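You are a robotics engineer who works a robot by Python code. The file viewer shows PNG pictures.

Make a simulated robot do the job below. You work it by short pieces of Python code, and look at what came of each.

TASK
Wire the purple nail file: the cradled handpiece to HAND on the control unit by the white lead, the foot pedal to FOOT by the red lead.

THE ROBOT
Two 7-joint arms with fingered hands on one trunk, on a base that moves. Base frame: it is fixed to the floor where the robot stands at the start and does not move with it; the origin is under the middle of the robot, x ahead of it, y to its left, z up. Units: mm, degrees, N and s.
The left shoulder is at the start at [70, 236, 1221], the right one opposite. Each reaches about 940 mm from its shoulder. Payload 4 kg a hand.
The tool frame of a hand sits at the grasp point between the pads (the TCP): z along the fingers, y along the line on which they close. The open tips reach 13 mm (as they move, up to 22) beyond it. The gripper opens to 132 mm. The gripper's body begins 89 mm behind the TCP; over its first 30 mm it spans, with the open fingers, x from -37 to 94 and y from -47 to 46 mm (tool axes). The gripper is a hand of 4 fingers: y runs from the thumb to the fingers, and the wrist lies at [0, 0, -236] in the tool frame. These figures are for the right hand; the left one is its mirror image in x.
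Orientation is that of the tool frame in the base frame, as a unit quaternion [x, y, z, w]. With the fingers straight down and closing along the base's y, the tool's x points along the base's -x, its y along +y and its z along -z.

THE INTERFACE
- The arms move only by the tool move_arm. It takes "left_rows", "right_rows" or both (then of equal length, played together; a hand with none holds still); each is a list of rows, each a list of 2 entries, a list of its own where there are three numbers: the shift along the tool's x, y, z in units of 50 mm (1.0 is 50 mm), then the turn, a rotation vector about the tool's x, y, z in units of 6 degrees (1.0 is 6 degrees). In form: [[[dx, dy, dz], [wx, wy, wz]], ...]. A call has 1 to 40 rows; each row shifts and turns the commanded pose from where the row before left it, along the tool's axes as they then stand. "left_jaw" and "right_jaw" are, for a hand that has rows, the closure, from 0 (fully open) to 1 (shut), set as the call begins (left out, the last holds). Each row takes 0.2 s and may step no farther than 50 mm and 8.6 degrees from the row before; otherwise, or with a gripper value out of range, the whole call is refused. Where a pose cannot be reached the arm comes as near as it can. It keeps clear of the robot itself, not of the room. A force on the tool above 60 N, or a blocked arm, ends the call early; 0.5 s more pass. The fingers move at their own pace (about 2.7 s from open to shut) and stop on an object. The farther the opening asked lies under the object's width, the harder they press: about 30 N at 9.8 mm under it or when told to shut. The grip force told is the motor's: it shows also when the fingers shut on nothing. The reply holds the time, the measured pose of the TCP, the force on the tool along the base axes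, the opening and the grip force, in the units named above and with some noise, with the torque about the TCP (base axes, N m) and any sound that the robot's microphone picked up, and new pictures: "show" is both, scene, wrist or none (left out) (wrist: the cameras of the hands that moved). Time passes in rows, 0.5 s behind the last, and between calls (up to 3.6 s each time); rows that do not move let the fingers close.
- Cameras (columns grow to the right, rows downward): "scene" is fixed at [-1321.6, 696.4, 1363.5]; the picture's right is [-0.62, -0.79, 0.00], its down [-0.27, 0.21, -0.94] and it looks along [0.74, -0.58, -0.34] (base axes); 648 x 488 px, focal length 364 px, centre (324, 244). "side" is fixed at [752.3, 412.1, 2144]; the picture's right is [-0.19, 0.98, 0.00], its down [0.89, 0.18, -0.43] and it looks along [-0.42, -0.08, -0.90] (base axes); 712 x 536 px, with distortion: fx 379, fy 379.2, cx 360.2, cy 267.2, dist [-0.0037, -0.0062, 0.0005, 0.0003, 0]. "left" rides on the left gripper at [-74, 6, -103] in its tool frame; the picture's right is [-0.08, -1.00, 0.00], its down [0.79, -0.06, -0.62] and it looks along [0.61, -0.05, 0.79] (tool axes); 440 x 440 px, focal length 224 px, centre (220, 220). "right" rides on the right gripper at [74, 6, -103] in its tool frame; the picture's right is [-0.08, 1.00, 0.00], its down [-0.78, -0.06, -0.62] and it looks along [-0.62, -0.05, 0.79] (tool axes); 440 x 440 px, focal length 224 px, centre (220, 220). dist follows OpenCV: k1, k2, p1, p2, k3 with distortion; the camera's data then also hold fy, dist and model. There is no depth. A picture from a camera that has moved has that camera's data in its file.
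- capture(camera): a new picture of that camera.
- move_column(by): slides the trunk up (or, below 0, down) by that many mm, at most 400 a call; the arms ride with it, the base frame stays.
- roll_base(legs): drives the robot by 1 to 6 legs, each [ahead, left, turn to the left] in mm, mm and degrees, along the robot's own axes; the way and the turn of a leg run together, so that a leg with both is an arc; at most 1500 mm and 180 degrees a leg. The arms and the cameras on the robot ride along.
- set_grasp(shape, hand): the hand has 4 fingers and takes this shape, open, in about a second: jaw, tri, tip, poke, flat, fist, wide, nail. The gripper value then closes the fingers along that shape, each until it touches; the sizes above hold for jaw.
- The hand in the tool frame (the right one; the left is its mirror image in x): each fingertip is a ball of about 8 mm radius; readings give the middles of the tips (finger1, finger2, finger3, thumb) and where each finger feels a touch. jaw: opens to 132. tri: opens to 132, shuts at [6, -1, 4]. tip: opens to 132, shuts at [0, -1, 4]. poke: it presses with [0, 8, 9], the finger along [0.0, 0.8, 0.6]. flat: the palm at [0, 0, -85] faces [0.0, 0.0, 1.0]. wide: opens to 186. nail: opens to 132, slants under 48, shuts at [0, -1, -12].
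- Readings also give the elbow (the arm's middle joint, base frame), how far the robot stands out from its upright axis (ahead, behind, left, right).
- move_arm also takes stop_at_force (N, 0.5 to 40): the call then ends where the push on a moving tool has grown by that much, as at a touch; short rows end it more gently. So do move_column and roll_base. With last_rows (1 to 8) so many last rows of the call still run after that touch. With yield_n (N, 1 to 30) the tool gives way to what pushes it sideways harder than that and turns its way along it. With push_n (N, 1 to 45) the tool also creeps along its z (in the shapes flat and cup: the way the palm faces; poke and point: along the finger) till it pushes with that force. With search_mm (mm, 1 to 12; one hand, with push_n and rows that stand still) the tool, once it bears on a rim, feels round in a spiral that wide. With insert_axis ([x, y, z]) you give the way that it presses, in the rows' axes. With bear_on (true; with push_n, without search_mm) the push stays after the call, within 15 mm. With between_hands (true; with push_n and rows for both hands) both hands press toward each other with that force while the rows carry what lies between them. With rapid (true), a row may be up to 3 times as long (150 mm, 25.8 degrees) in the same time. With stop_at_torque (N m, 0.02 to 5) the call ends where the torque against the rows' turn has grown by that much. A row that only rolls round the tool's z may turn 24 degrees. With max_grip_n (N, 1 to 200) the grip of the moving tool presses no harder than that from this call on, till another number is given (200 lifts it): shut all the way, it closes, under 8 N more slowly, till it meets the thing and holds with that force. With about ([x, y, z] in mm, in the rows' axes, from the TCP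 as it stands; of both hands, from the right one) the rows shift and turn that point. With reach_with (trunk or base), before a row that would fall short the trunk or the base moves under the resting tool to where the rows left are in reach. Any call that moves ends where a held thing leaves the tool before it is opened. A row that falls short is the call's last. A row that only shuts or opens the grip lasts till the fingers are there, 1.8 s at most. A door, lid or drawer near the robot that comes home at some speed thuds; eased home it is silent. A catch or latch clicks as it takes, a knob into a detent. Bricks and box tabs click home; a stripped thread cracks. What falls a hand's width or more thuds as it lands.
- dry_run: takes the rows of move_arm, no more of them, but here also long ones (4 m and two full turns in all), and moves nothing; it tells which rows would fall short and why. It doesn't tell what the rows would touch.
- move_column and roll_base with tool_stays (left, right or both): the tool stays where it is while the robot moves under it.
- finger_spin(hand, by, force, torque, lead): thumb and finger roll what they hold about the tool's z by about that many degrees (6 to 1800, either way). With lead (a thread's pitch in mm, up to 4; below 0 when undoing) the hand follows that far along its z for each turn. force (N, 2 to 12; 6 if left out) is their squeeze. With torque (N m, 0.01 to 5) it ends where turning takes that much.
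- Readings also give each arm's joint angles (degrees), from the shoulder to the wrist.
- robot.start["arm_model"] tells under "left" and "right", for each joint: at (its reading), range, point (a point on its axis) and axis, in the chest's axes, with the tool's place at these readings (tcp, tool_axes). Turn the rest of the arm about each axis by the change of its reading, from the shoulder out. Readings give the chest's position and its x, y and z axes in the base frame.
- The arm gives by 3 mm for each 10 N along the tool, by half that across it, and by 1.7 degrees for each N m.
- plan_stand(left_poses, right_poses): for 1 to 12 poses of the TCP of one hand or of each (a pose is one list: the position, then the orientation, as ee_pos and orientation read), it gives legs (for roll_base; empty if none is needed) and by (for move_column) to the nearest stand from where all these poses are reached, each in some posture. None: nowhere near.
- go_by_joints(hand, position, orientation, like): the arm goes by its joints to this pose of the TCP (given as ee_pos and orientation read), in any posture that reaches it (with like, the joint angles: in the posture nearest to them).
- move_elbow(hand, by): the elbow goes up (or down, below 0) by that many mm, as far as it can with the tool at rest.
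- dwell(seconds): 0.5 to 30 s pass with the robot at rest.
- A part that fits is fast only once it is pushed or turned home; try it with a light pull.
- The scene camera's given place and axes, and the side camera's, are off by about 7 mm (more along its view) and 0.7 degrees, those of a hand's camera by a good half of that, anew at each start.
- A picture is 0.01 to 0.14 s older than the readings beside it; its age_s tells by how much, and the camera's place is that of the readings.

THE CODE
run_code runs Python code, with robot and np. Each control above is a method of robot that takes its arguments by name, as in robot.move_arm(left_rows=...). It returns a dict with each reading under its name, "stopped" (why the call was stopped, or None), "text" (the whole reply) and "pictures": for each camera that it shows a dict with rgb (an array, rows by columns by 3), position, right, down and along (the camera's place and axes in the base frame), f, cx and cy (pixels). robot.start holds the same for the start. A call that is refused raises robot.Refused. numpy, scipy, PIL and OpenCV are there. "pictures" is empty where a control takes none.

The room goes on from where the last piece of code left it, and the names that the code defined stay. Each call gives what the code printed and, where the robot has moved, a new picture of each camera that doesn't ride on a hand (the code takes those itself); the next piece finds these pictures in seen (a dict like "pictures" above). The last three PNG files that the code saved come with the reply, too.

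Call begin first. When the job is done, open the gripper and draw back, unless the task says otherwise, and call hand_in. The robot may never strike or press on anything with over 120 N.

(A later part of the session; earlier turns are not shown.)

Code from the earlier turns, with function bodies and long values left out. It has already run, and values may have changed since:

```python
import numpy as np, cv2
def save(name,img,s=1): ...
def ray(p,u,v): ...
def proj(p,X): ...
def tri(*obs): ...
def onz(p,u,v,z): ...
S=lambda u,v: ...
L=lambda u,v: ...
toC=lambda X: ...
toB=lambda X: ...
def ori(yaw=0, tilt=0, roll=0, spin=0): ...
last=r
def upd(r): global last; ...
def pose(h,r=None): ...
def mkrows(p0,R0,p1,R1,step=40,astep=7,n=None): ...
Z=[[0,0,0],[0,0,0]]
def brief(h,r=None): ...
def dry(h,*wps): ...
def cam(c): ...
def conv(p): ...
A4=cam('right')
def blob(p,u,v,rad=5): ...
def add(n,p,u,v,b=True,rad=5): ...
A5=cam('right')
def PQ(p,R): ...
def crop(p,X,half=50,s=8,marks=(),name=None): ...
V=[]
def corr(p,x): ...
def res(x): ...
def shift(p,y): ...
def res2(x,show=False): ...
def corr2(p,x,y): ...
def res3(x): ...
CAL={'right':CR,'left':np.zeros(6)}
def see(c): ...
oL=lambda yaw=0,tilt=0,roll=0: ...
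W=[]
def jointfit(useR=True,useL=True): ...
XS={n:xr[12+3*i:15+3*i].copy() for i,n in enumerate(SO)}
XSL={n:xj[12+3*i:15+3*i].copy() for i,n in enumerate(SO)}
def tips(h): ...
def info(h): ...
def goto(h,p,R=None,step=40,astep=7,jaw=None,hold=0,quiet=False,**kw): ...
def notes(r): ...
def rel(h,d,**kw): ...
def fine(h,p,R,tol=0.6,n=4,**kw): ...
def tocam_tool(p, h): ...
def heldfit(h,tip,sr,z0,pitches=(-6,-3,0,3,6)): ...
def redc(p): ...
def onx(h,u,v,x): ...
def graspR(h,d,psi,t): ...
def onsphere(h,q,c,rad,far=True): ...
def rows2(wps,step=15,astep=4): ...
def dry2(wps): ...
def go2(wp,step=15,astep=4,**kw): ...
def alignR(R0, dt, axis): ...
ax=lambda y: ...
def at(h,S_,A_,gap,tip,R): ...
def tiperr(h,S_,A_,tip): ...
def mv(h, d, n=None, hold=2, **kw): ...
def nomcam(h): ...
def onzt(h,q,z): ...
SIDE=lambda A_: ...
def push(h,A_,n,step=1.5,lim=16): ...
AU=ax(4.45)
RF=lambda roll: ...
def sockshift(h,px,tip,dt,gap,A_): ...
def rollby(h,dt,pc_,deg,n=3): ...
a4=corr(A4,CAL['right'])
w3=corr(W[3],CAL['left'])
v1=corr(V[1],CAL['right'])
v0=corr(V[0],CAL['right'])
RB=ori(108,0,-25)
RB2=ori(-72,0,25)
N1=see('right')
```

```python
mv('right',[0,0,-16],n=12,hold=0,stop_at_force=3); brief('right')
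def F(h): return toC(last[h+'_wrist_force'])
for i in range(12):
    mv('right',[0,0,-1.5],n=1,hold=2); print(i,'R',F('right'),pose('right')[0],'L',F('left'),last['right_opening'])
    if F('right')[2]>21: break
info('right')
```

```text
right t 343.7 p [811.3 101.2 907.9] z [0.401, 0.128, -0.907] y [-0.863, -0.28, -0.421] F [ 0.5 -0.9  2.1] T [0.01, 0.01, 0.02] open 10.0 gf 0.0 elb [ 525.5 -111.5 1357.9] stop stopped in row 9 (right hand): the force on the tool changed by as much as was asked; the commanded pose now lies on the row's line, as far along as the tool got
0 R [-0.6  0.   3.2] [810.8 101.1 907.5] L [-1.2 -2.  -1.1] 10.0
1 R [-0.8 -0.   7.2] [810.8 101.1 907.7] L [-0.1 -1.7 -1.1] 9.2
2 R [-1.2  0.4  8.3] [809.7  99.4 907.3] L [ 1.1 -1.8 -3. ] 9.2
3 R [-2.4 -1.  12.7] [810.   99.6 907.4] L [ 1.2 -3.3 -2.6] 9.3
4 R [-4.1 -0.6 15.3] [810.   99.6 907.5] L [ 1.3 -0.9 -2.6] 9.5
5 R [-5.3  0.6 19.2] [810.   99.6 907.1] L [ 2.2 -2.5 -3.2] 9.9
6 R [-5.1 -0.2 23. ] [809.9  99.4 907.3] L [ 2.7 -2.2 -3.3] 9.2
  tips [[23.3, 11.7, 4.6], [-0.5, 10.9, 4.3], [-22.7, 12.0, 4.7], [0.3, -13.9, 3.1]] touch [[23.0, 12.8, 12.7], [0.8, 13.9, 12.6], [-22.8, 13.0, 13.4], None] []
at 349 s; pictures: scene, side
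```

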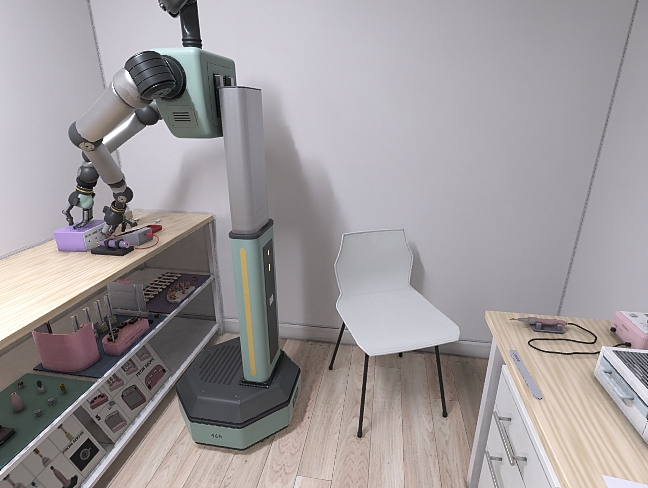

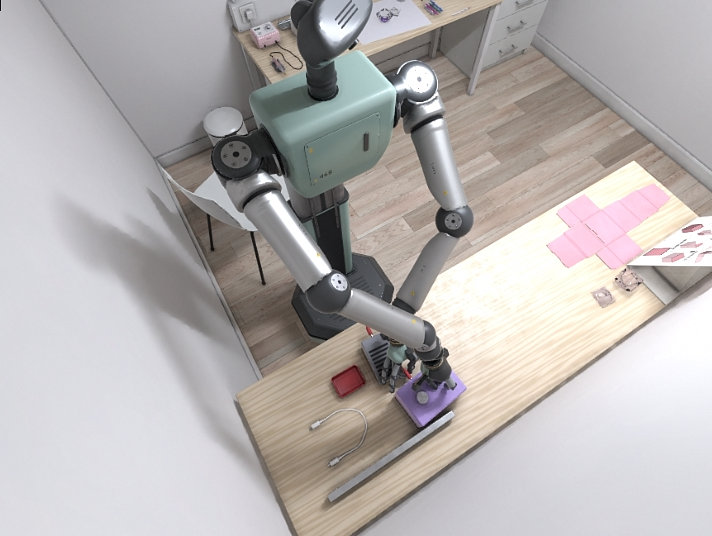

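```python
mv('right',[-2.5,0,-0.5],n=2); print('R',F('right'))
mv('left',-0.6*SIDE(AU)+[0,0,-1.0],n=1,max_grip_n=26,left_jaw=1.0); brief('left')
M8=see('left')
def push(h,A_,n,step=1.5,lim=16):
    side=SIDE(A_); o='right' if h=='left' else 'left'
    for i in range(n):
        r=mv(h,A_*step,n=1,hold=3); Fh=toC(r[h+'_wrist_force']); p,R=pose(h)
        print(i,'s',round(p@A_,1),'F along/left/up',np.array([Fh@A_,Fh@side,Fh[2]]),'gf',r[h+'_gripper_force'],'touch',[t for t in (r.get(h+'_touch') or []) if t],'other',F(o),r['stopped'])
        if np.linalg.norm(Fh)>lim or r['stopped']: break
push('left',AU,12,step=1.5,lim=19)
M9=see('left'); save('c1.png',np.hstack([crop(M8,(213,225),45,6),crop(M9,(213,225),45,6)]))
```

```text
R [-2.6  0.5 23.4]
left t 351.3 p [720.6  31.6 840.4] z [0.562, -0.089, -0.822] y [0.047, -0.989, 0.139] F [ 2.4 -2.2 -3.2] T [-0.02, 0.01, -0.05] open 8.9 gf 26.1 elb [ 496.9  281.1 1289.8] stop None
0 s 719.5 F along/left/up [-2.  -0.4 -3.1] gf 25.8 touch [[1.5, 5.0, 3.5], [2.0, -6.9, -0.5]] other [-0.9  0.  23.2] None
1 s 719.7 F along/left/up [-3.8 -1.2 -3.9] gf 26.5 touch [[0.7, 5.6, 3.2], [2.0, -7.2, -0.5]] other [ 0.  -0.4 24.1] None
2 s 719.9 F along/left/up [-5.2 -0.6 -2.6] gf 25.7 touch [[0.9, 5.1, 2.8], [2.4, -7.2, -0.4]] other [ 0.5 -0.6 23.3] None
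3 s 720.2 F along/left/up [-8.  -1.9 -4.1] gf 26.0 touch [[1.2, 4.9, 2.9], [3.0, -7.3, 0.6]] other [-0.5 -0.4 22.6] None
4 s 721.7 F along/left/up [-10.8   1.7  -3.8] gf 25.7 touch [[0.3, 4.6, 3.1], [2.2, -6.6, -0.3]] other [ 2.1 -0.1 21.6] None
5 s 723.2 F along/left/up [-10.8   1.1  -3.1] gf 26.1 touch [[0.9, 5.0, 1.8], [2.1, -8.5, -0.1]] other [ 2.1  0.4 21.2] None
6 s 723.4 F along/left/up [-11.7   1.4  -4. ] gf 25.6 touch [[1.3, 4.9, 2.0], [27.8, 72.7, 6.0], [2.1, -7.1, 0.4]] other [ 1.4 -0.7 21. ] None
7 s 725.9 F along/left/up [-13.    1.6  -3.4] gf 26.5 touch [[1.3, 5.4, 2.0], [27.5, 72.7, 4.8], [1.7, -7.6, -0.4]] other [ 1.9 -0.1 22.1] None
   !! heard: snap
8 s 726.2 F along/left/up [-12.6   0.3  -5. ] gf 26.5 touch [[0.7, 4.7, 2.0], [27.0, 72.4, 4.8], [2.0, -7.3, 0.7]] other [ 1.3  0.5 20.7] None
9 s 727.7 F along/left/up [-12.5  -0.   -3.3] gf 26.1 touch [[1.0, 4.9, 1.6], [26.2, 72.7, 4.3], [1.8, -7.1, 0.2]] other [ 1.1  0.6 21.5] None
10 s 727.8 F along/left/up [-13.6   0.7  -5. ] gf 25.8 touch [[1.2, 5.3, 1.8], [25.3, 72.6, 4.8], [2.0, -7.3, -0.1]] other [ 2.6 -0.7 22. ] None
11 s 727.6 F along/left/up [-16.4   0.8  -5.1] gf 25.4 touch [[0.9, 4.7, 2.0], [25.8, 72.9, 4.1], [2.3, -7.4, -0.1]] other [ 2.8 -1.2 21.6] None
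crop origin 168 180 scale 6
crop origin 168 180 scale 6
at 362 s; pictures: scene, side, c1.png
```

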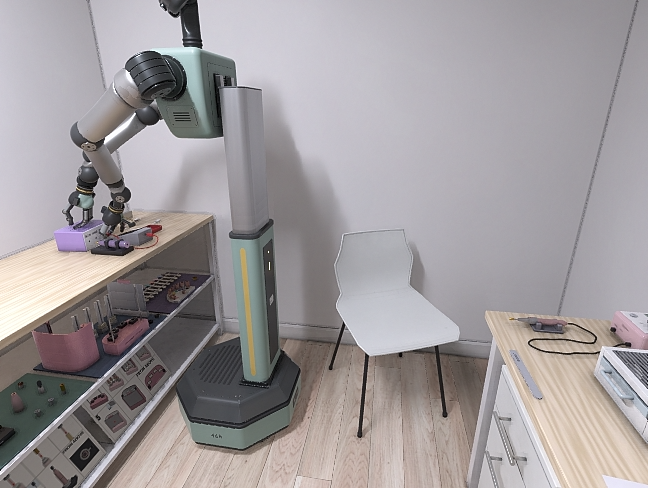

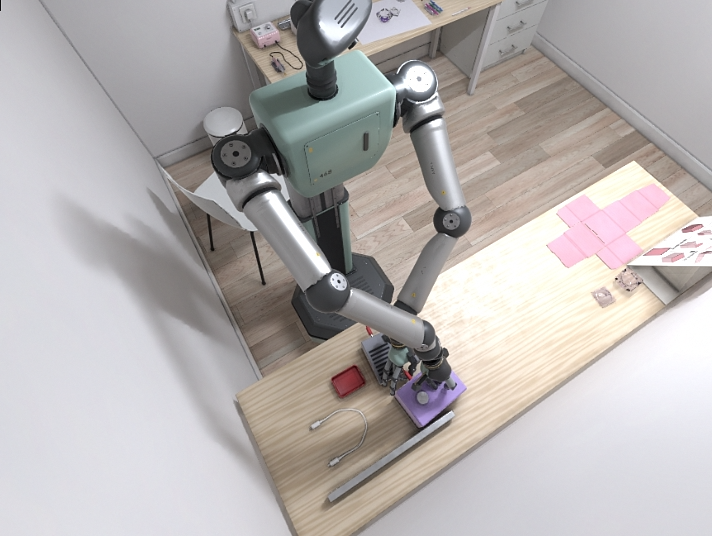

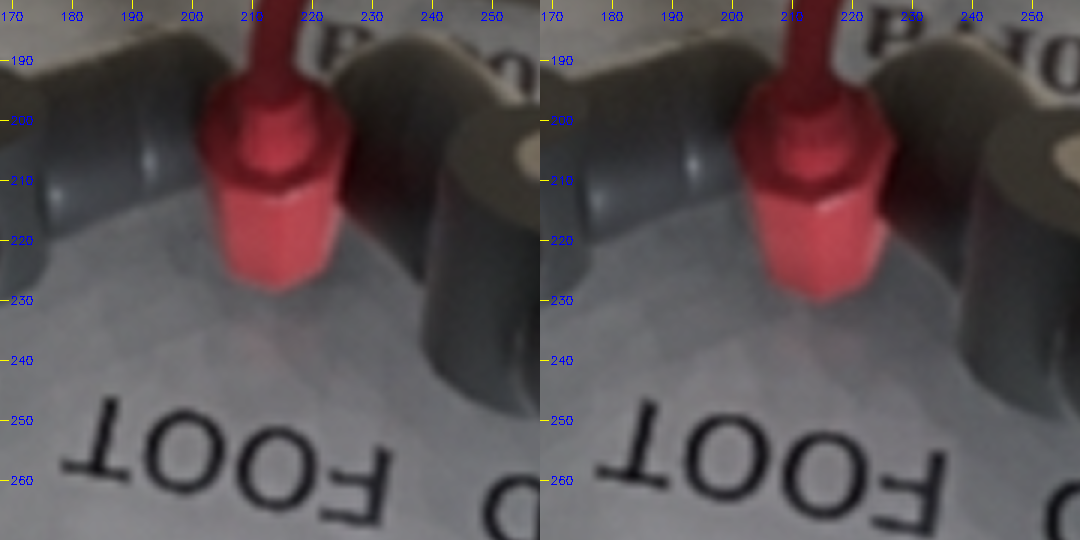

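```python
mv('left',-AU*5+[0,0,-1],n=3); brief('left')
push('left',-AU,6,step=1.2,lim=5)
M10=see('left')
mv('left',AU*2.0,n=2); brief('left')
r=upd(robot.move_arm(left_rows=[Z]*5,left_jaw=0.83)); brief('left'); info('left'); notes(r)
M11=see('left'); save('c1.png',np.hstack([crop(M10,(213,225),45,6),crop(M11,(213,225),45,6)]))
```

```text
left t 363.7 p [727.1  31.4 837.4] z [0.558, -0.093, -0.825] y [0.042, -0.989, 0.14] F [-10.5  -1.1  -2.6] T [0.06, -0.0, -0.09] open 10.1 gf 25.7 elb [ 495.9  278.8 1286.8] stop None
0 s -727.2 F along/left/up [ 6.   1.  -4.9] gf 26.2 touch [[0.8, 4.7, 1.3], [26.2, 73.4, 4.1], [2.5, -6.7, 0.3]] other [ 0.8 -0.6 21.9] None
left t 365.7 p [727.1  31.4 837.2] z [0.558, -0.09, -0.825] y [0.045, -0.989, 0.138] F [-9.3 -0.3 -1.6] T [0.01, -0.01, -0.09] open 10.0 gf 26.1 elb [ 496.4  276.7 1286.4] stop None
left t 368.5 p [734.7  33.4 838.1] z [0.56, -0.09, -0.824] y [0.047, -0.989, 0.14] F [-1.   0.2  0.5] T [-0.0, 0.01, 0.0] open 23.0 gf 0.0 elb [ 496.4  276.7 1286.4] stop None
  tips [[-23.7, 100.5, -10.0], [-0.1, 19.6, 6.1], [23.2, 103.2, -11.3], [0.2, -20.7, 3.7]] touch [None, None, None, [5.3, -23.4, 14.7]] []
crop origin 168 180 scale 6
crop origin 168 180 scale 6
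at 369 s; pictures: scene, side, c1.png
```

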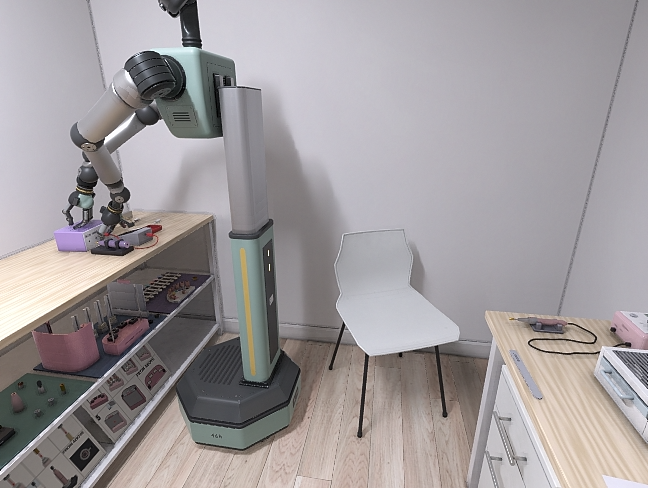

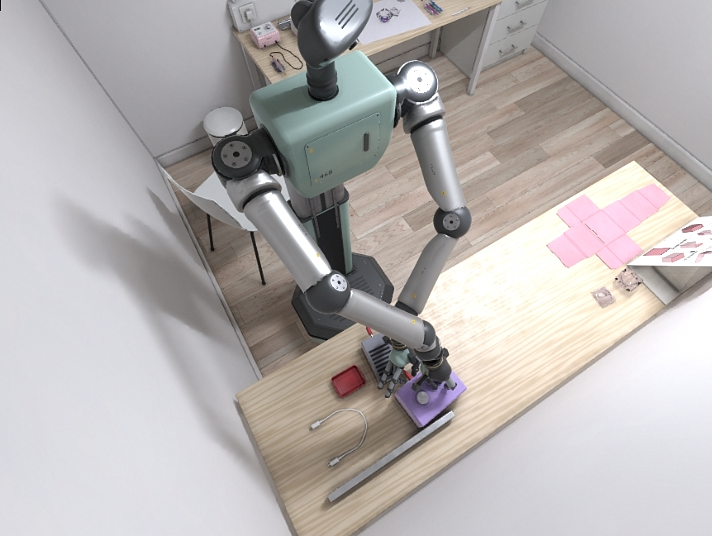

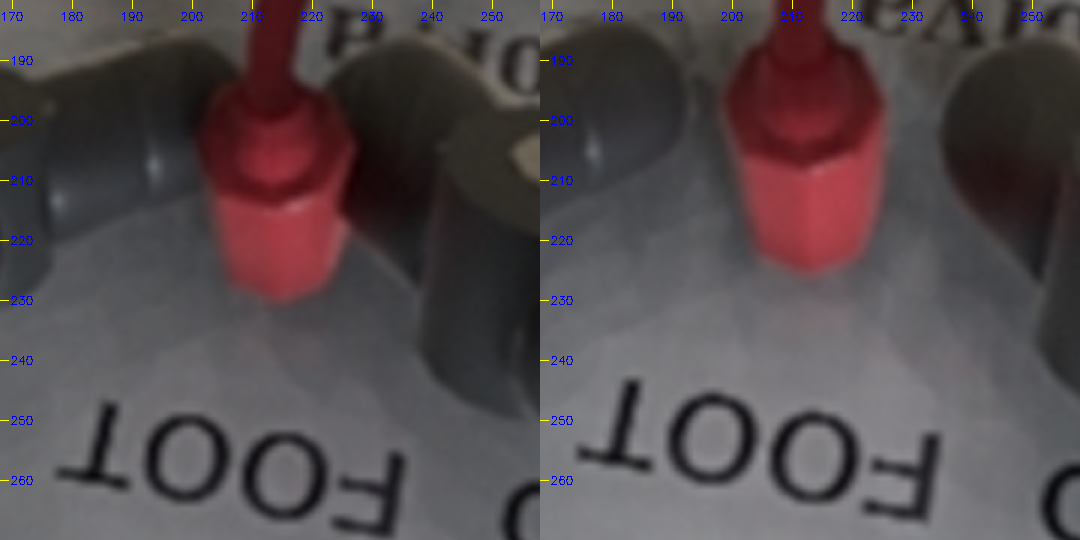

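```python
mv('left',-AU*9+[0,0,3],n=3); brief('left')
mv('right',[0,0,25],n=6); brief('right')
goto('right',[810,60,990],RB,step=20)
goto('right',[760,-90,1010],ori(50,8,-8),step=20); print(last['stands out'])
mv('left',-AU*10+[0,0,40],n=6); brief('left')
goto('left',[745,35,955],oL(4,-5),step=12,astep=4,jaw=0.6,hold=2)
M12=see('left'); save('c1.png',M12['rgb'],2); crop(M12,XS['FOOT']+[-8,0,0],35,11,name='c2.png');
```

```text
left t 369.6 p [725.3  32.  841.7] z [0.56, -0.09, -0.824] y [0.047, -0.989, 0.14] F [-0.5  0.3  0.1] T [0.01, 0.04, -0.02] open 23.0 gf 0.0 elb [ 494.7  280.6 1289.1] stop None
right t 371.3 p [807.6  98.2 921.1] z [0.401, 0.131, -0.907] y [-0.863, -0.279, -0.422] F [-0.  -1.3  0.6] T [0.01, 0.01, 0.02] open 9.4 gf 0.0 elb [ 529.7 -121.7 1370.9] stop None
right t 373.1 p [810.1  62.1 990.7] z [0.401, 0.131, -0.907] y [-0.863, -0.279, -0.422] F [ 0.3  0.1 -0.5] T [-0.02, 0.03, 0.01] open 9.0 gf 0.0 elb [ 540.7 -174.4 1422.3] stop None
right t 375.5 p [ 760.8  -93.1 1009. ] z [0.198, 0.023, -0.98] y [-0.762, 0.633, -0.139] F [-0.6  0.   0.2] T [-0.01, 0.01, 0.0] open 9.0 gf 0.1 elb [ 511.2 -287.7 1418.9] stop None
[682.0, 288.0, 301.0, 460.0]
left t 377.8 p [714.9  32.1 881.1] z [0.561, -0.087, -0.823] y [0.05, -0.989, 0.139] F [-0.3 -0.7  0.1] T [-0.01, -0.04, 0.02] open 23.0 gf 0.0 elb [ 512.5  300.8 1314. ] stop None
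left t 382.6 p [745.7  34.4 955.2] z [-0.089, -0.005, -0.996] y [0.064, -0.998, -0.001] F [-0.8 -0.6  0.1] T [0.01, -0.01, 0.06] open 52.1 gf 0.0 elb [ 477.6  210.7 1290.5] stop None
crop origin 181 101 scale 11
at 383 s; pictures: scene, side, c1.png, c2.png
```

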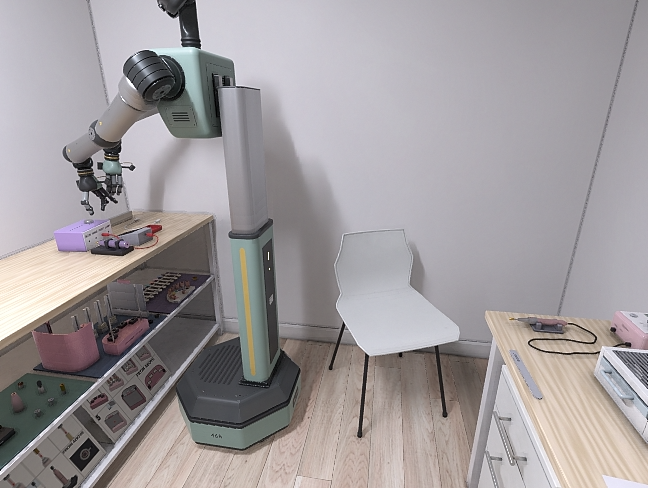

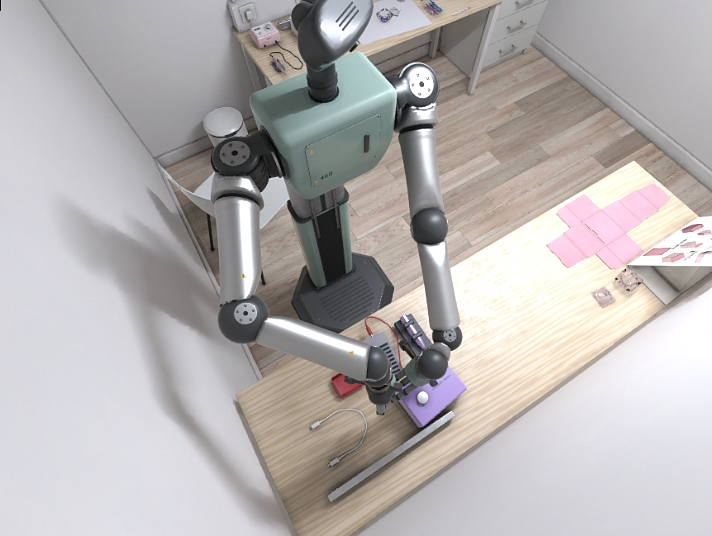

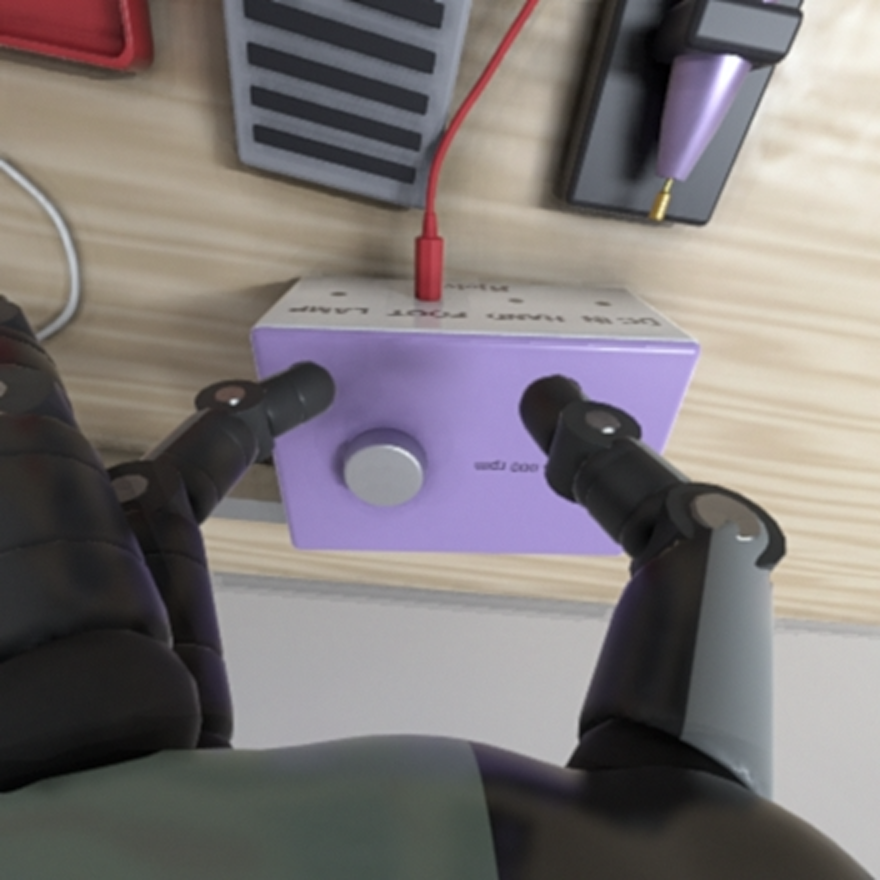

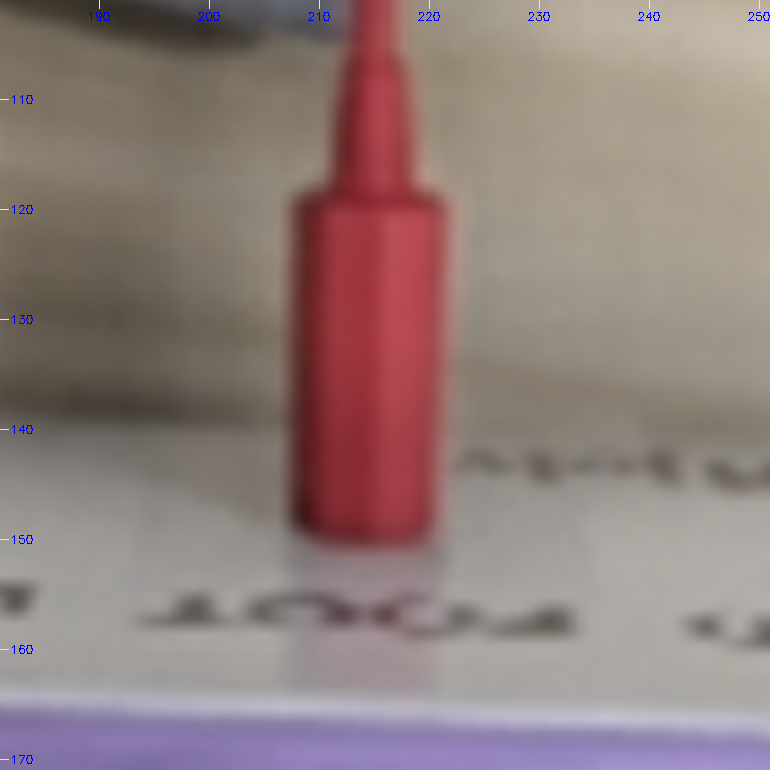

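```python
print('pedal far',onz(M12,121.5,82,821),onz(M12,210,104,821))
for n,q in dict(LAMP=(169.5,147),HAND=(258,150.3),DC=(301.5,152)).items(): print(n,onz(M12,*q,842),XSL[n])
print('plug back',onz(M12,214.7,118.7,842))
goto('left',[640,60,1000],oL(0,5),step=20)
goto('left',[520,20,930],oL(-5,10),step=20,hold=2)
Q1=see('left'); save('c1.png',Q1['rgb'],2)
RK=ori(175,0)
dry('right',([740,-90,980],ori(110,0)),([722,-26,930],RK),([722,-26,818],RK),([705,-26,818],RK))
```

```text
pedal far [704.6 -58.4 821. ] [711.4  24.6 821. ]
LAMP [751.9 -10.  842. ] [746.5  -8.7 842. ]
HAND [743.3  76.7 842. ] [739.7  78.8 841.9]
DC [739.  120.2 842. ] [736.2 122.6 841.8]
plug back [720.5  30.6 842. ]
   !! left hand out of reach, approached as far as the arm can: row 3 (row 3: the arm would meet the robot's body; short by 9.0 mm and 1.0 degrees)
left t 384.1 p [700.1  46.3 974.4] z [-0.015, -0.005, -1.0] y [0.038, -0.999, 0.005] F [ 0.7  0.5 -0.1] T [0.01, -0.01, 0.0] open 52.1 gf 0.1 elb [ 443.2  221.6 1240.5] stop None
   !! left hand out of reach, approached as far as the arm can: row 1 (row 1: the arm would meet the robot's body; short by 18.0 mm and 1.0 degrees)
left t 385.3 p [699.6  44.7 974.4] z [-0.015, -0.005, -1.0] y [0.04, -0.999, 0.005] F [ 0.   0.8 -0.6] T [0.01, -0.01, 0.0] open 52.1 gf 0.1 elb [ 443.5  225.7 1235.3] stop None
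right hand would fall short: row 10, 11, 12, 13 (row 10: the arm would meet the other arm; short by 12.0 mm and 9.0 degrees; the last pose is in reach with the trunk moved by -450.0 mm; with reach_with the robot looks for a place from which the rows are in reach)
right fingertips at the last pose, as now bent (base frame): [[564.0, 459.0, 812.0], [546.0, 445.0, 812.0], [528.0, 431.0, 812.0], [529.0, 468.0, 814.0]]
at 385 s; pictures: scene, side, c1.png
```

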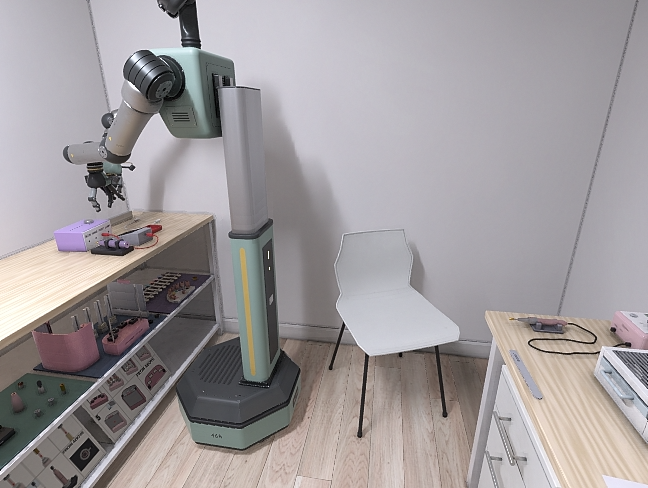

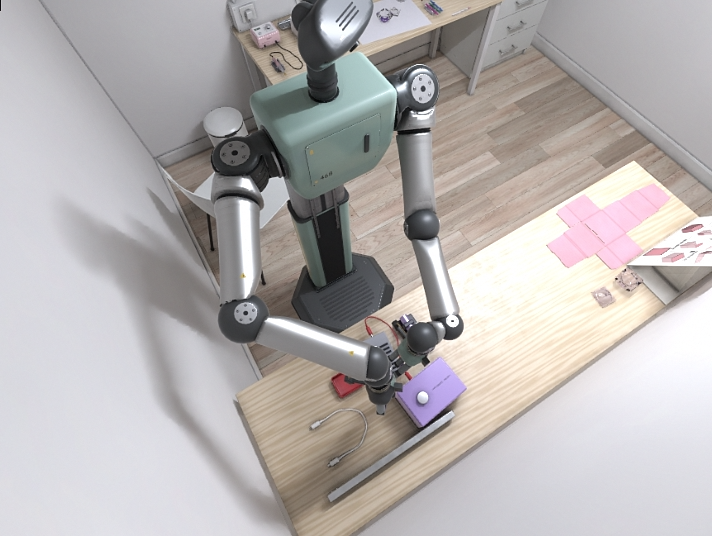

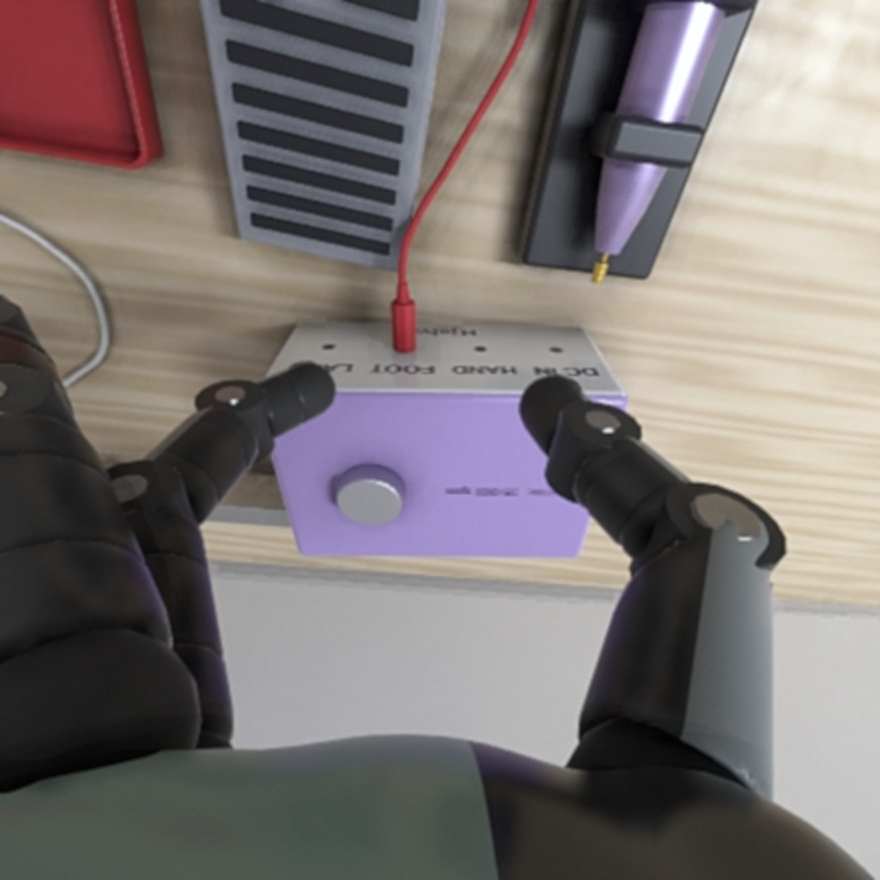

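```python
print(last['left_joint angles'])
goto('left',[700,150,980],oL(0,5),step=20); print(last['left_joint angles'])
r=upd(robot.move_elbow(hand='left',by=150)); notes(r); brief('left'); print(last['left_joint angles'])
dry('left',([640,60,1000],oL(0,5)),([520,20,930],oL(-5,10)),([520,0,846],oL(-5,10)))
```

```text
[42.5, -16.4, -11.4, 45.6, -76.7, -93.8, 8.6]
   !! left hand out of reach, approached as far as the arm can: row 3 (row 3: the arm would meet the robot's body; short by 18.0 mm and 1.0 degrees)
left t 386.3 p [700.4  79.8 975.4] z [0.018, 0.004, -1.0] y [0.027, -1.0, -0.003] F [-0.4 -0.2 -0.2] T [-0.01, -0.02, 0.02] open 52.1 gf 0.1 elb [ 430.1  229.  1223.2] stop None
[39.5, -15.9, -4.8, 50.7, -85.3, -99.5, 10.7]
   !! left hand out of reach, approached as far as the arm can: row 1
left t 386.8 p [700.3  80.  975.5] z [0.019, 0.006, -1.0] y [0.027, -1.0, -0.005] F [-0.8 -0.7  0.7] T [-0.01, -0.01, 0.01] open 52.1 gf 0.0 elb [ 430.1  229.  1223.2] stop None
[39.6, -15.9, -4.8, 50.7, -85.3, -99.5, 10.7]
left hand would fall short: row 1, 2, 3, 4 (row 1: the arm would meet the robot's body; short by 68.0 mm and 4.0 degrees; another posture of the arm reaches the last pose; with reach_with the robot looks for a place from which the rows are in reach)
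left fingertips at the last pose, as now bent (base frame): [[428.0, 255.0, 853.0], [408.0, 322.0, 842.0], [465.0, 280.0, 863.0], [365.0, 378.0, 843.0]]
at 387 s; pictures: scene, side
```

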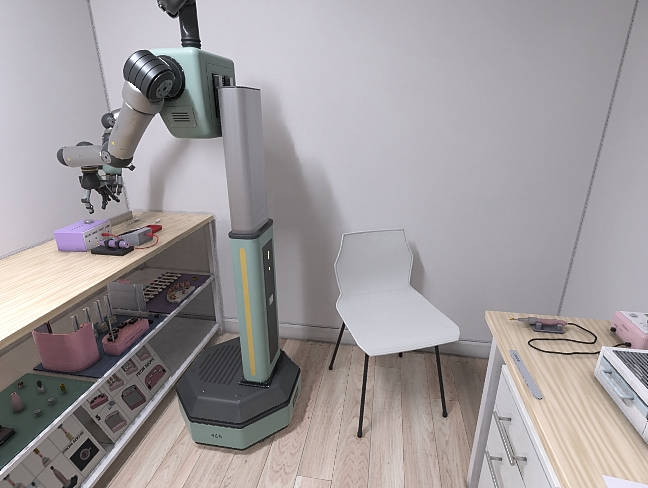

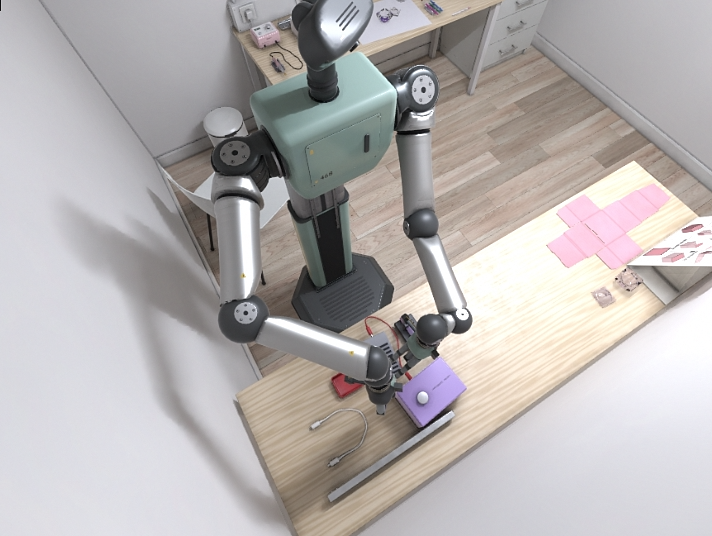

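```python
goto('right',[700,-170,1020],ori(30,5),step=20); print(last['stands out'])
dry('left',([740,100,1080],oL(0,25)))
goto('left',[740,100,1080],oL(0,25),step=20); print(last['left_joint angles'])
```

```text
right t 389.1 p [ 699.6 -168.9 1019.9] z [0.069, 0.041, -0.997] y [-0.502, 0.865, 0.001] F [-0.6  0.7 -0.2] T [0.01, -0.02, 0.03] open 9.0 gf 0.1 elb [ 470.6 -356.3 1420.4] stop None
[627.0, 288.0, 305.0, 525.0]
left hand would fall short: row 1, 2 (row 1: the arm would meet the robot's body; short by 57.0 mm and 12.0 degrees; another posture of the arm reaches the last pose; with reach_with the robot looks for a place from which the rows are in reach)
left fingertips at the last pose, as now bent (base frame): [[529.0, 481.0, 1080.0], [504.0, 548.0, 1076.0], [561.0, 507.0, 1102.0], [457.0, 600.0, 1076.0]]
   !! left hand out of reach, approached as far as the arm can: row 1 (row 1: the arm would meet the robot's body; short by 19.0 mm and 4.0 degrees)
left t 389.4 p [700.3  79.9 975.5] z [0.018, 0.002, -1.0] y [0.027, -1.0, -0.001] F [0.3 0.3 0. ] T [-0.01, 0.01, 0.02] open 52.1 gf 0.1 elb [ 430.1  229.  1223.2] stop None
[39.6, -15.9, -4.8, 50.7, -85.3, -99.5, 10.6]
at 389 s; pictures: scene, side
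```

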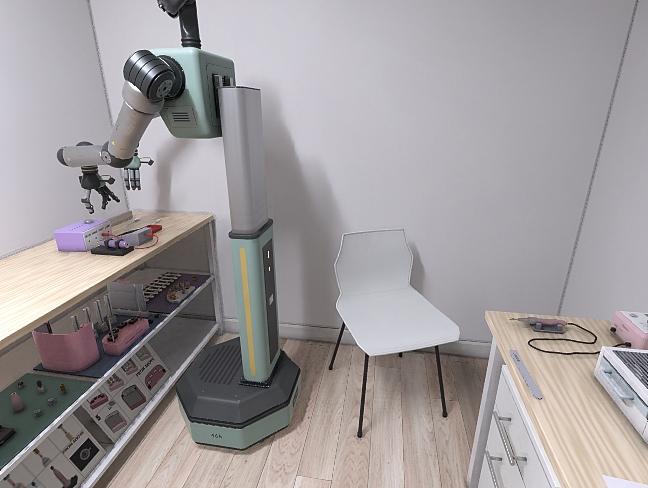

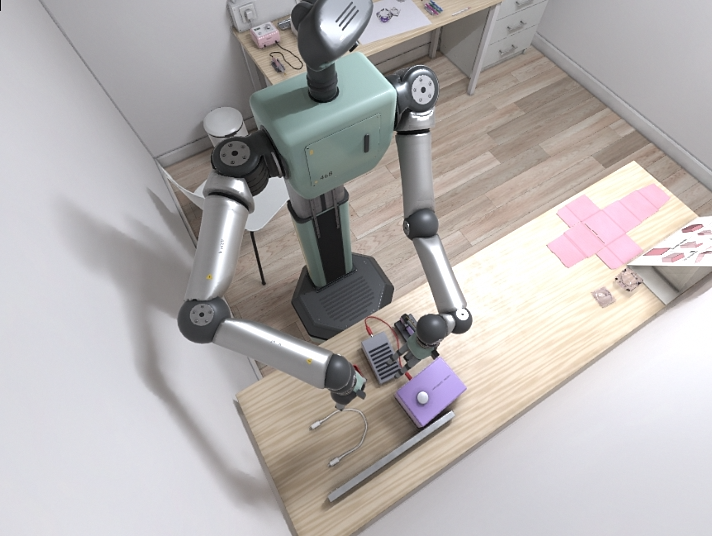

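```python
for tgt,R in [([740,200,975],oL(0,0)),([760,150,975],oL(0,10)),([730,250,1000],oL(0,0,-15)),([730,250,1000],oL(0,0,15)),([740,100,1000],oL(0,-5)),([700,300,975],oL(0,0))]:
    p0,R0=pose('left'); print(tgt,robot.dry_run(left_rows=mkrows(p0,R0,tgt,R,20,5))['text'].split('\n')[0][:170])
```

```text
[740, 200, 975] every row is in reach
[760, 150, 975] every row is in reach
[730, 250, 1000] left hand would fall short: row 1, 2, 3, 4, 5, 6, 7, 8, 9 (row 1: the arm would meet the robot's body; short by 18.0 mm and 2.0 degrees; another posture of the arm reache
[730, 250, 1000] left hand would fall short: row 1, 2, 3, 4, 5, 6, 7, 8 (row 1: the arm would meet the robot's body; short by 18.0 mm and 2.0 degrees; another posture of the arm reaches t
[740, 100, 1000] every row is in reach
[700, 300, 975] left hand would fall short: row 1, 2, 3, 4, 5, 6, 7, 8, 9, 10, 11, 12 (row 1: the arm would meet the robot's body; short by 17.0 mm and 0.0 degrees; another posture of th
at 389 s; pictures: scene, side
```

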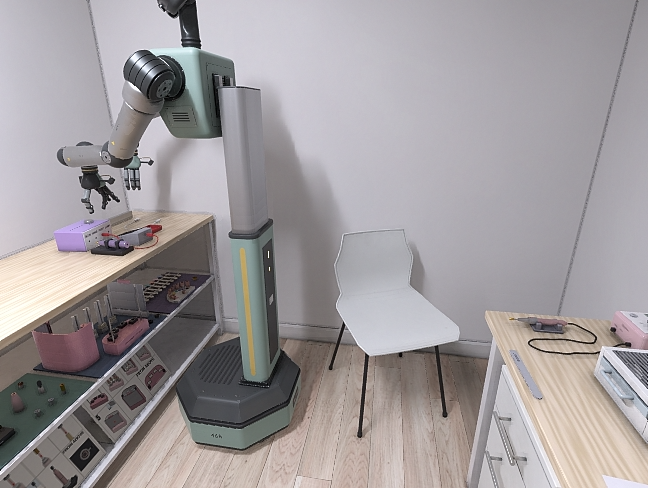

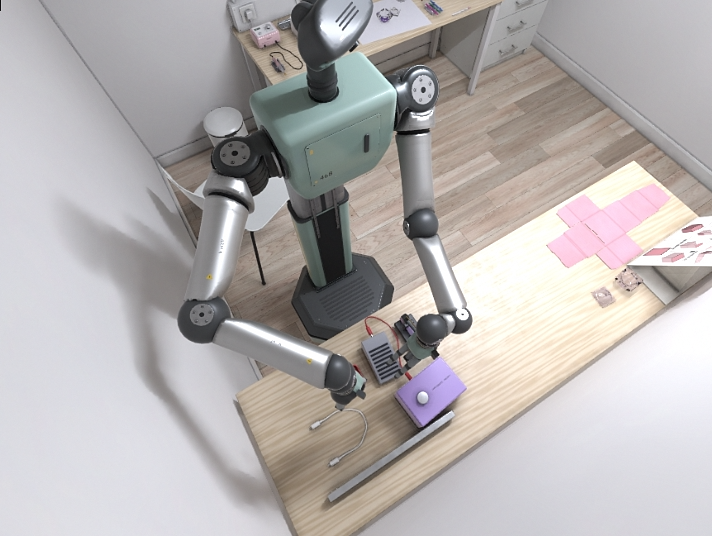

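```python
goto('left',[745,200,985],oL(0,0),step=20)
goto('left',[790,380,1080],oL(0,0),step=20); print(last['left_joint angles'])
pq=PQ([640,400,1120],oL(0,5))
try:
    r=upd(robot.go_by_joints(hand='left',position=pq[:3],orientation=pq[3:],like=[100,55,-115,95,-65,10,40])); notes(r)
    brief('left'); print(r['left_joint angles'])
    dry('left',([560,150,1000],oL(0,5)),([520,20,930],oL(-5,10)),([520,0,846],oL(-5,10)))
except robot.Refused as e: print(e)
```

```text
left t 391.4 p [744.6 199.1 985.8] z [0.006, -0.0, -1.0] y [0.001, -1.0, 0.0] F [ 0.6 -0.4  0.3] T [0.01, -0.03, -0.04] open 52.1 gf 0.0 elb [ 428.6  269.8 1209.1] stop None
left t 394.8 p [ 791.4  380.9 1079.2] z [-0.008, -0.003, -1.0] y [-0.001, -1.0, 0.003] F [-0.1 -0.  -0.1] T [-0.01, -0.01, -0.04] open 52.1 gf 0.0 elb [ 466.6  323.2 1241.3] stop None
[46.4, -2.8, 26.7, 63.0, -54.0, -115.8, -55.9]
left t 401.0 p [ 639.4  401.  1120.6] z [0.091, 0.001, -0.996] y [-0.003, -1.0, -0.001] F [ 0.5 -0.3  0. ] T [0.02, -0.03, 0.02] open 52.3 gf 0.0 elb [ 412.3  597.  1497.1] stop None
[101.9, 55.7, -110.9, 109.0, -74.2, -1.6, 52.4]
every row is in reach
left fingertips at the last pose, as now bent (base frame): [[427.0, 256.0, 853.0], [407.0, 323.0, 842.0], [465.0, 281.0, 863.0], [364.0, 379.0, 843.0]]
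at 401 s; pictures: scene, side
```

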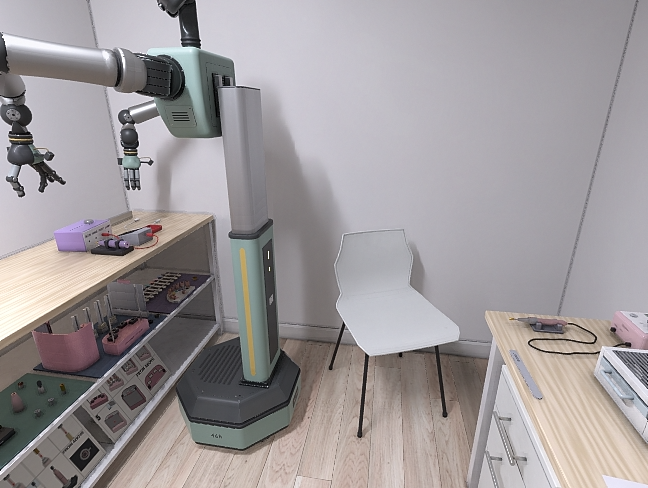

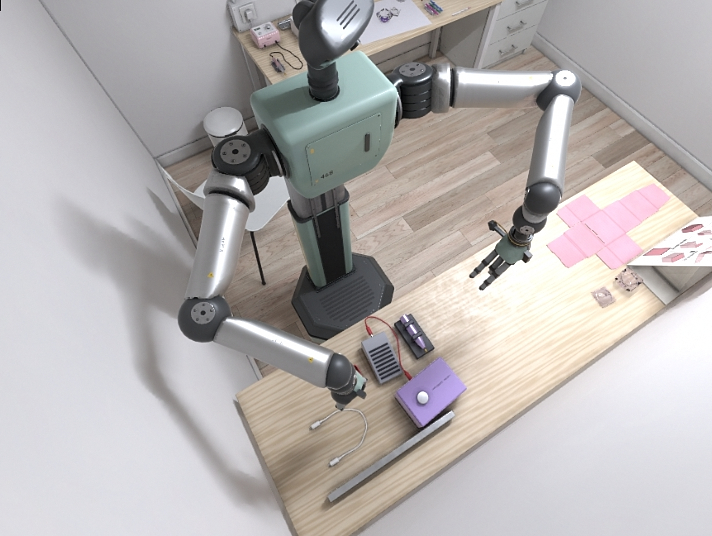

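```python
goto('right',[700,-120,1100],ori(30,5),step=20)
r=upd(robot.move_column(by=-130)); notes(r); brief('right'); print(r['stands out'])
r=upd(robot.set_grasp(shape='tip',hand='right'))
RK=ori(175,0)
dry('right',([715,-60,970],ori(100,0)),([722,-26,950],RK),([722,-26,818],RK),([705,-26,818],RK))
goto('right',[715,-50,975],ori(100,0),step=20,astep=6,jaw=0.94); print(last['stands out'])
goto('right',[724,-27,940],RK,step=20,astep=6,hold=2); print(last['stands out'],last['right_joint angles']); print(tips('right'))
Q2=see('right'); save('c1.png',Q2['rgb'],2)
```

```text
right t 403.1 p [ 698.1 -121.3 1101.8] z [0.077, 0.04, -0.996] y [-0.502, 0.865, -0.004] F [ 0.3 -0.4  0.9] T [0.0, -0.01, 0.03] open 9.0 gf 0.0 elb [ 482.7 -337.2 1473.3] stop None
right t 405.3 p [ 699.  -122.4  972.3] z [0.077, 0.04, -0.996] y [-0.5, 0.866, -0.004] F [-0.8  1.3 -0.5] T [-0.01, 0.01, 0.04] open 9.0 gf 0.0 elb [ 484.3 -336.7 1347.4] stop None
[615.0, 288.0, 585.0, 507.0]
every row is in reach
right fingertips at the last pose, as now bent (base frame): [[617.0, 395.0, 825.0], [584.0, 401.0, 812.0], [581.0, 366.0, 825.0], [497.0, 516.0, 813.0]]
right t 409.1 p [717.9 -49.4 973.9] z [-0.001, 0.002, -1.0] y [-0.985, -0.17, 0.001] F [-0.3 -0.4  0. ] T [-0.02, -0.01, -0.01] open 9.3 gf 1.5 elb [ 525.6 -246.5 1384.8] stop None
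[654.0, 288.0, 586.0, 417.0]
right t 412.2 p [723.7 -26.4 940.1] z [0.005, -0.004, -1.0] y [-0.086, -0.996, 0.004] F [1.  0.  0.2] T [0.0, 0.0, 0.04] open 9.7 gf 0.0 elb [ 535.  -208.8 1386.3] stop None
[698.0, 288.0, 586.0, 379.0] [102.3, 14.5, -127.0, 80.2, -58.2, 16.7, -108.6]
[[ 737.7 -128.8  953.1]
 [ 723.1  -38.2  935.5]
 [ 691.5 -124.5  951.1]
 [ 724.9  -12.1  936.7]]
at 412 s; pictures: scene, side, c1.png
```

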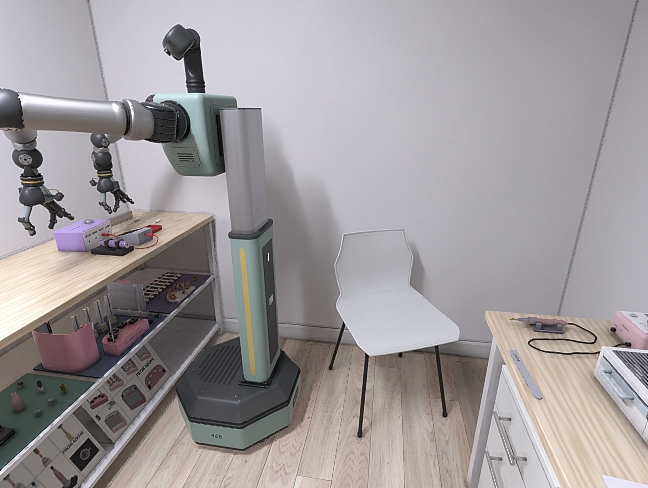

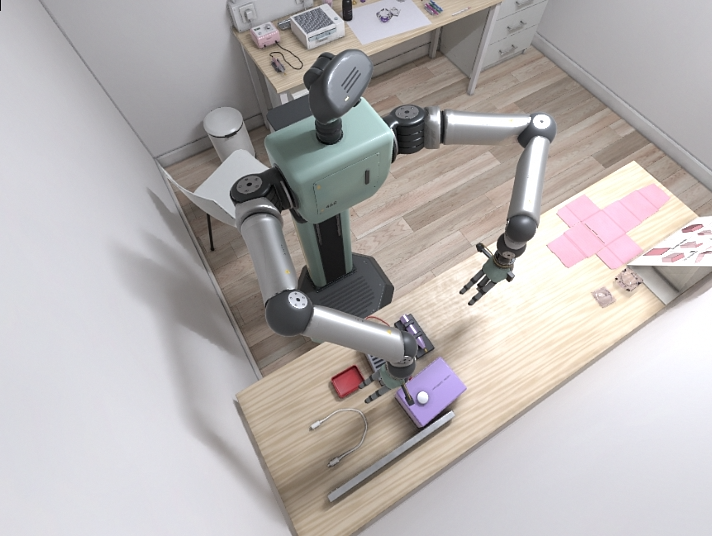

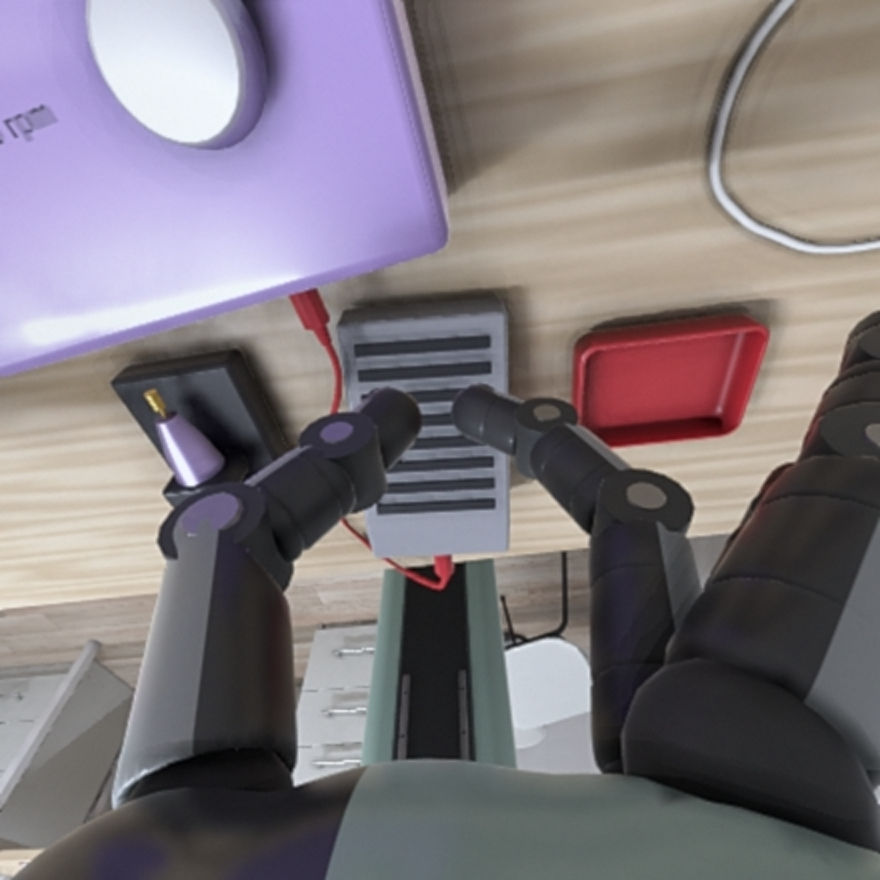

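```python
mv('right',[0,0,-60],n=6,hold=0,stop_at_force=3); brief('right')
mv('right',[0,0,-35],n=8,hold=0,stop_at_force=3); brief('right')
Q3=see('right')
mv('right',[0,0,-27],n=12,hold=0,stop_at_force=3); brief('right'); print(tips('right')); info('right')
Q4=see('right'); save('c1.png',np.hstack([Q3['rgb'],Q4['rgb']]),1.5)
```

```text
right t 415.1 p [723.3 -28.  880.3] z [0.005, -0.002, -1.0] y [-0.088, -0.996, 0.002] F [-0.5  0.9  1.3] T [-0.01, -0.01, 0.01] open 9.7 gf 0.1 elb [ 540.  -202.8 1335. ] stop None
right t 417.9 p [723.  -28.  846.2] z [0.005, -0.002, -1.0] y [-0.088, -0.996, 0.002] F [0.1 0.4 0.5] T [-0.03, 0.01, -0.03] open 9.7 gf 0.1 elb [ 540.3 -190.9 1308.5] stop None
right t 420.6 p [722.6 -27.4 818.7] z [0.005, -0.002, -1.0] y [-0.088, -0.996, 0.002] F [-0.1 -0.1  0.7] T [-0.02, 0.01, 0.02] open 9.7 gf 0.1 elb [ 537.4 -188.3 1294.3] stop None
[[ 736.4 -129.9  831.5]
 [ 722.   -39.2  814.1]
 [ 690.3 -125.5  829.5]
 [ 723.9  -13.1  815.4]]
  tips [[22.9, 100.9, -12.5], [0.4, 11.8, 4.6], [-23.5, 100.6, -10.7], [0.0, -14.4, 3.3]] touch None []
at 421 s; pictures: scene, side, c1.png
```

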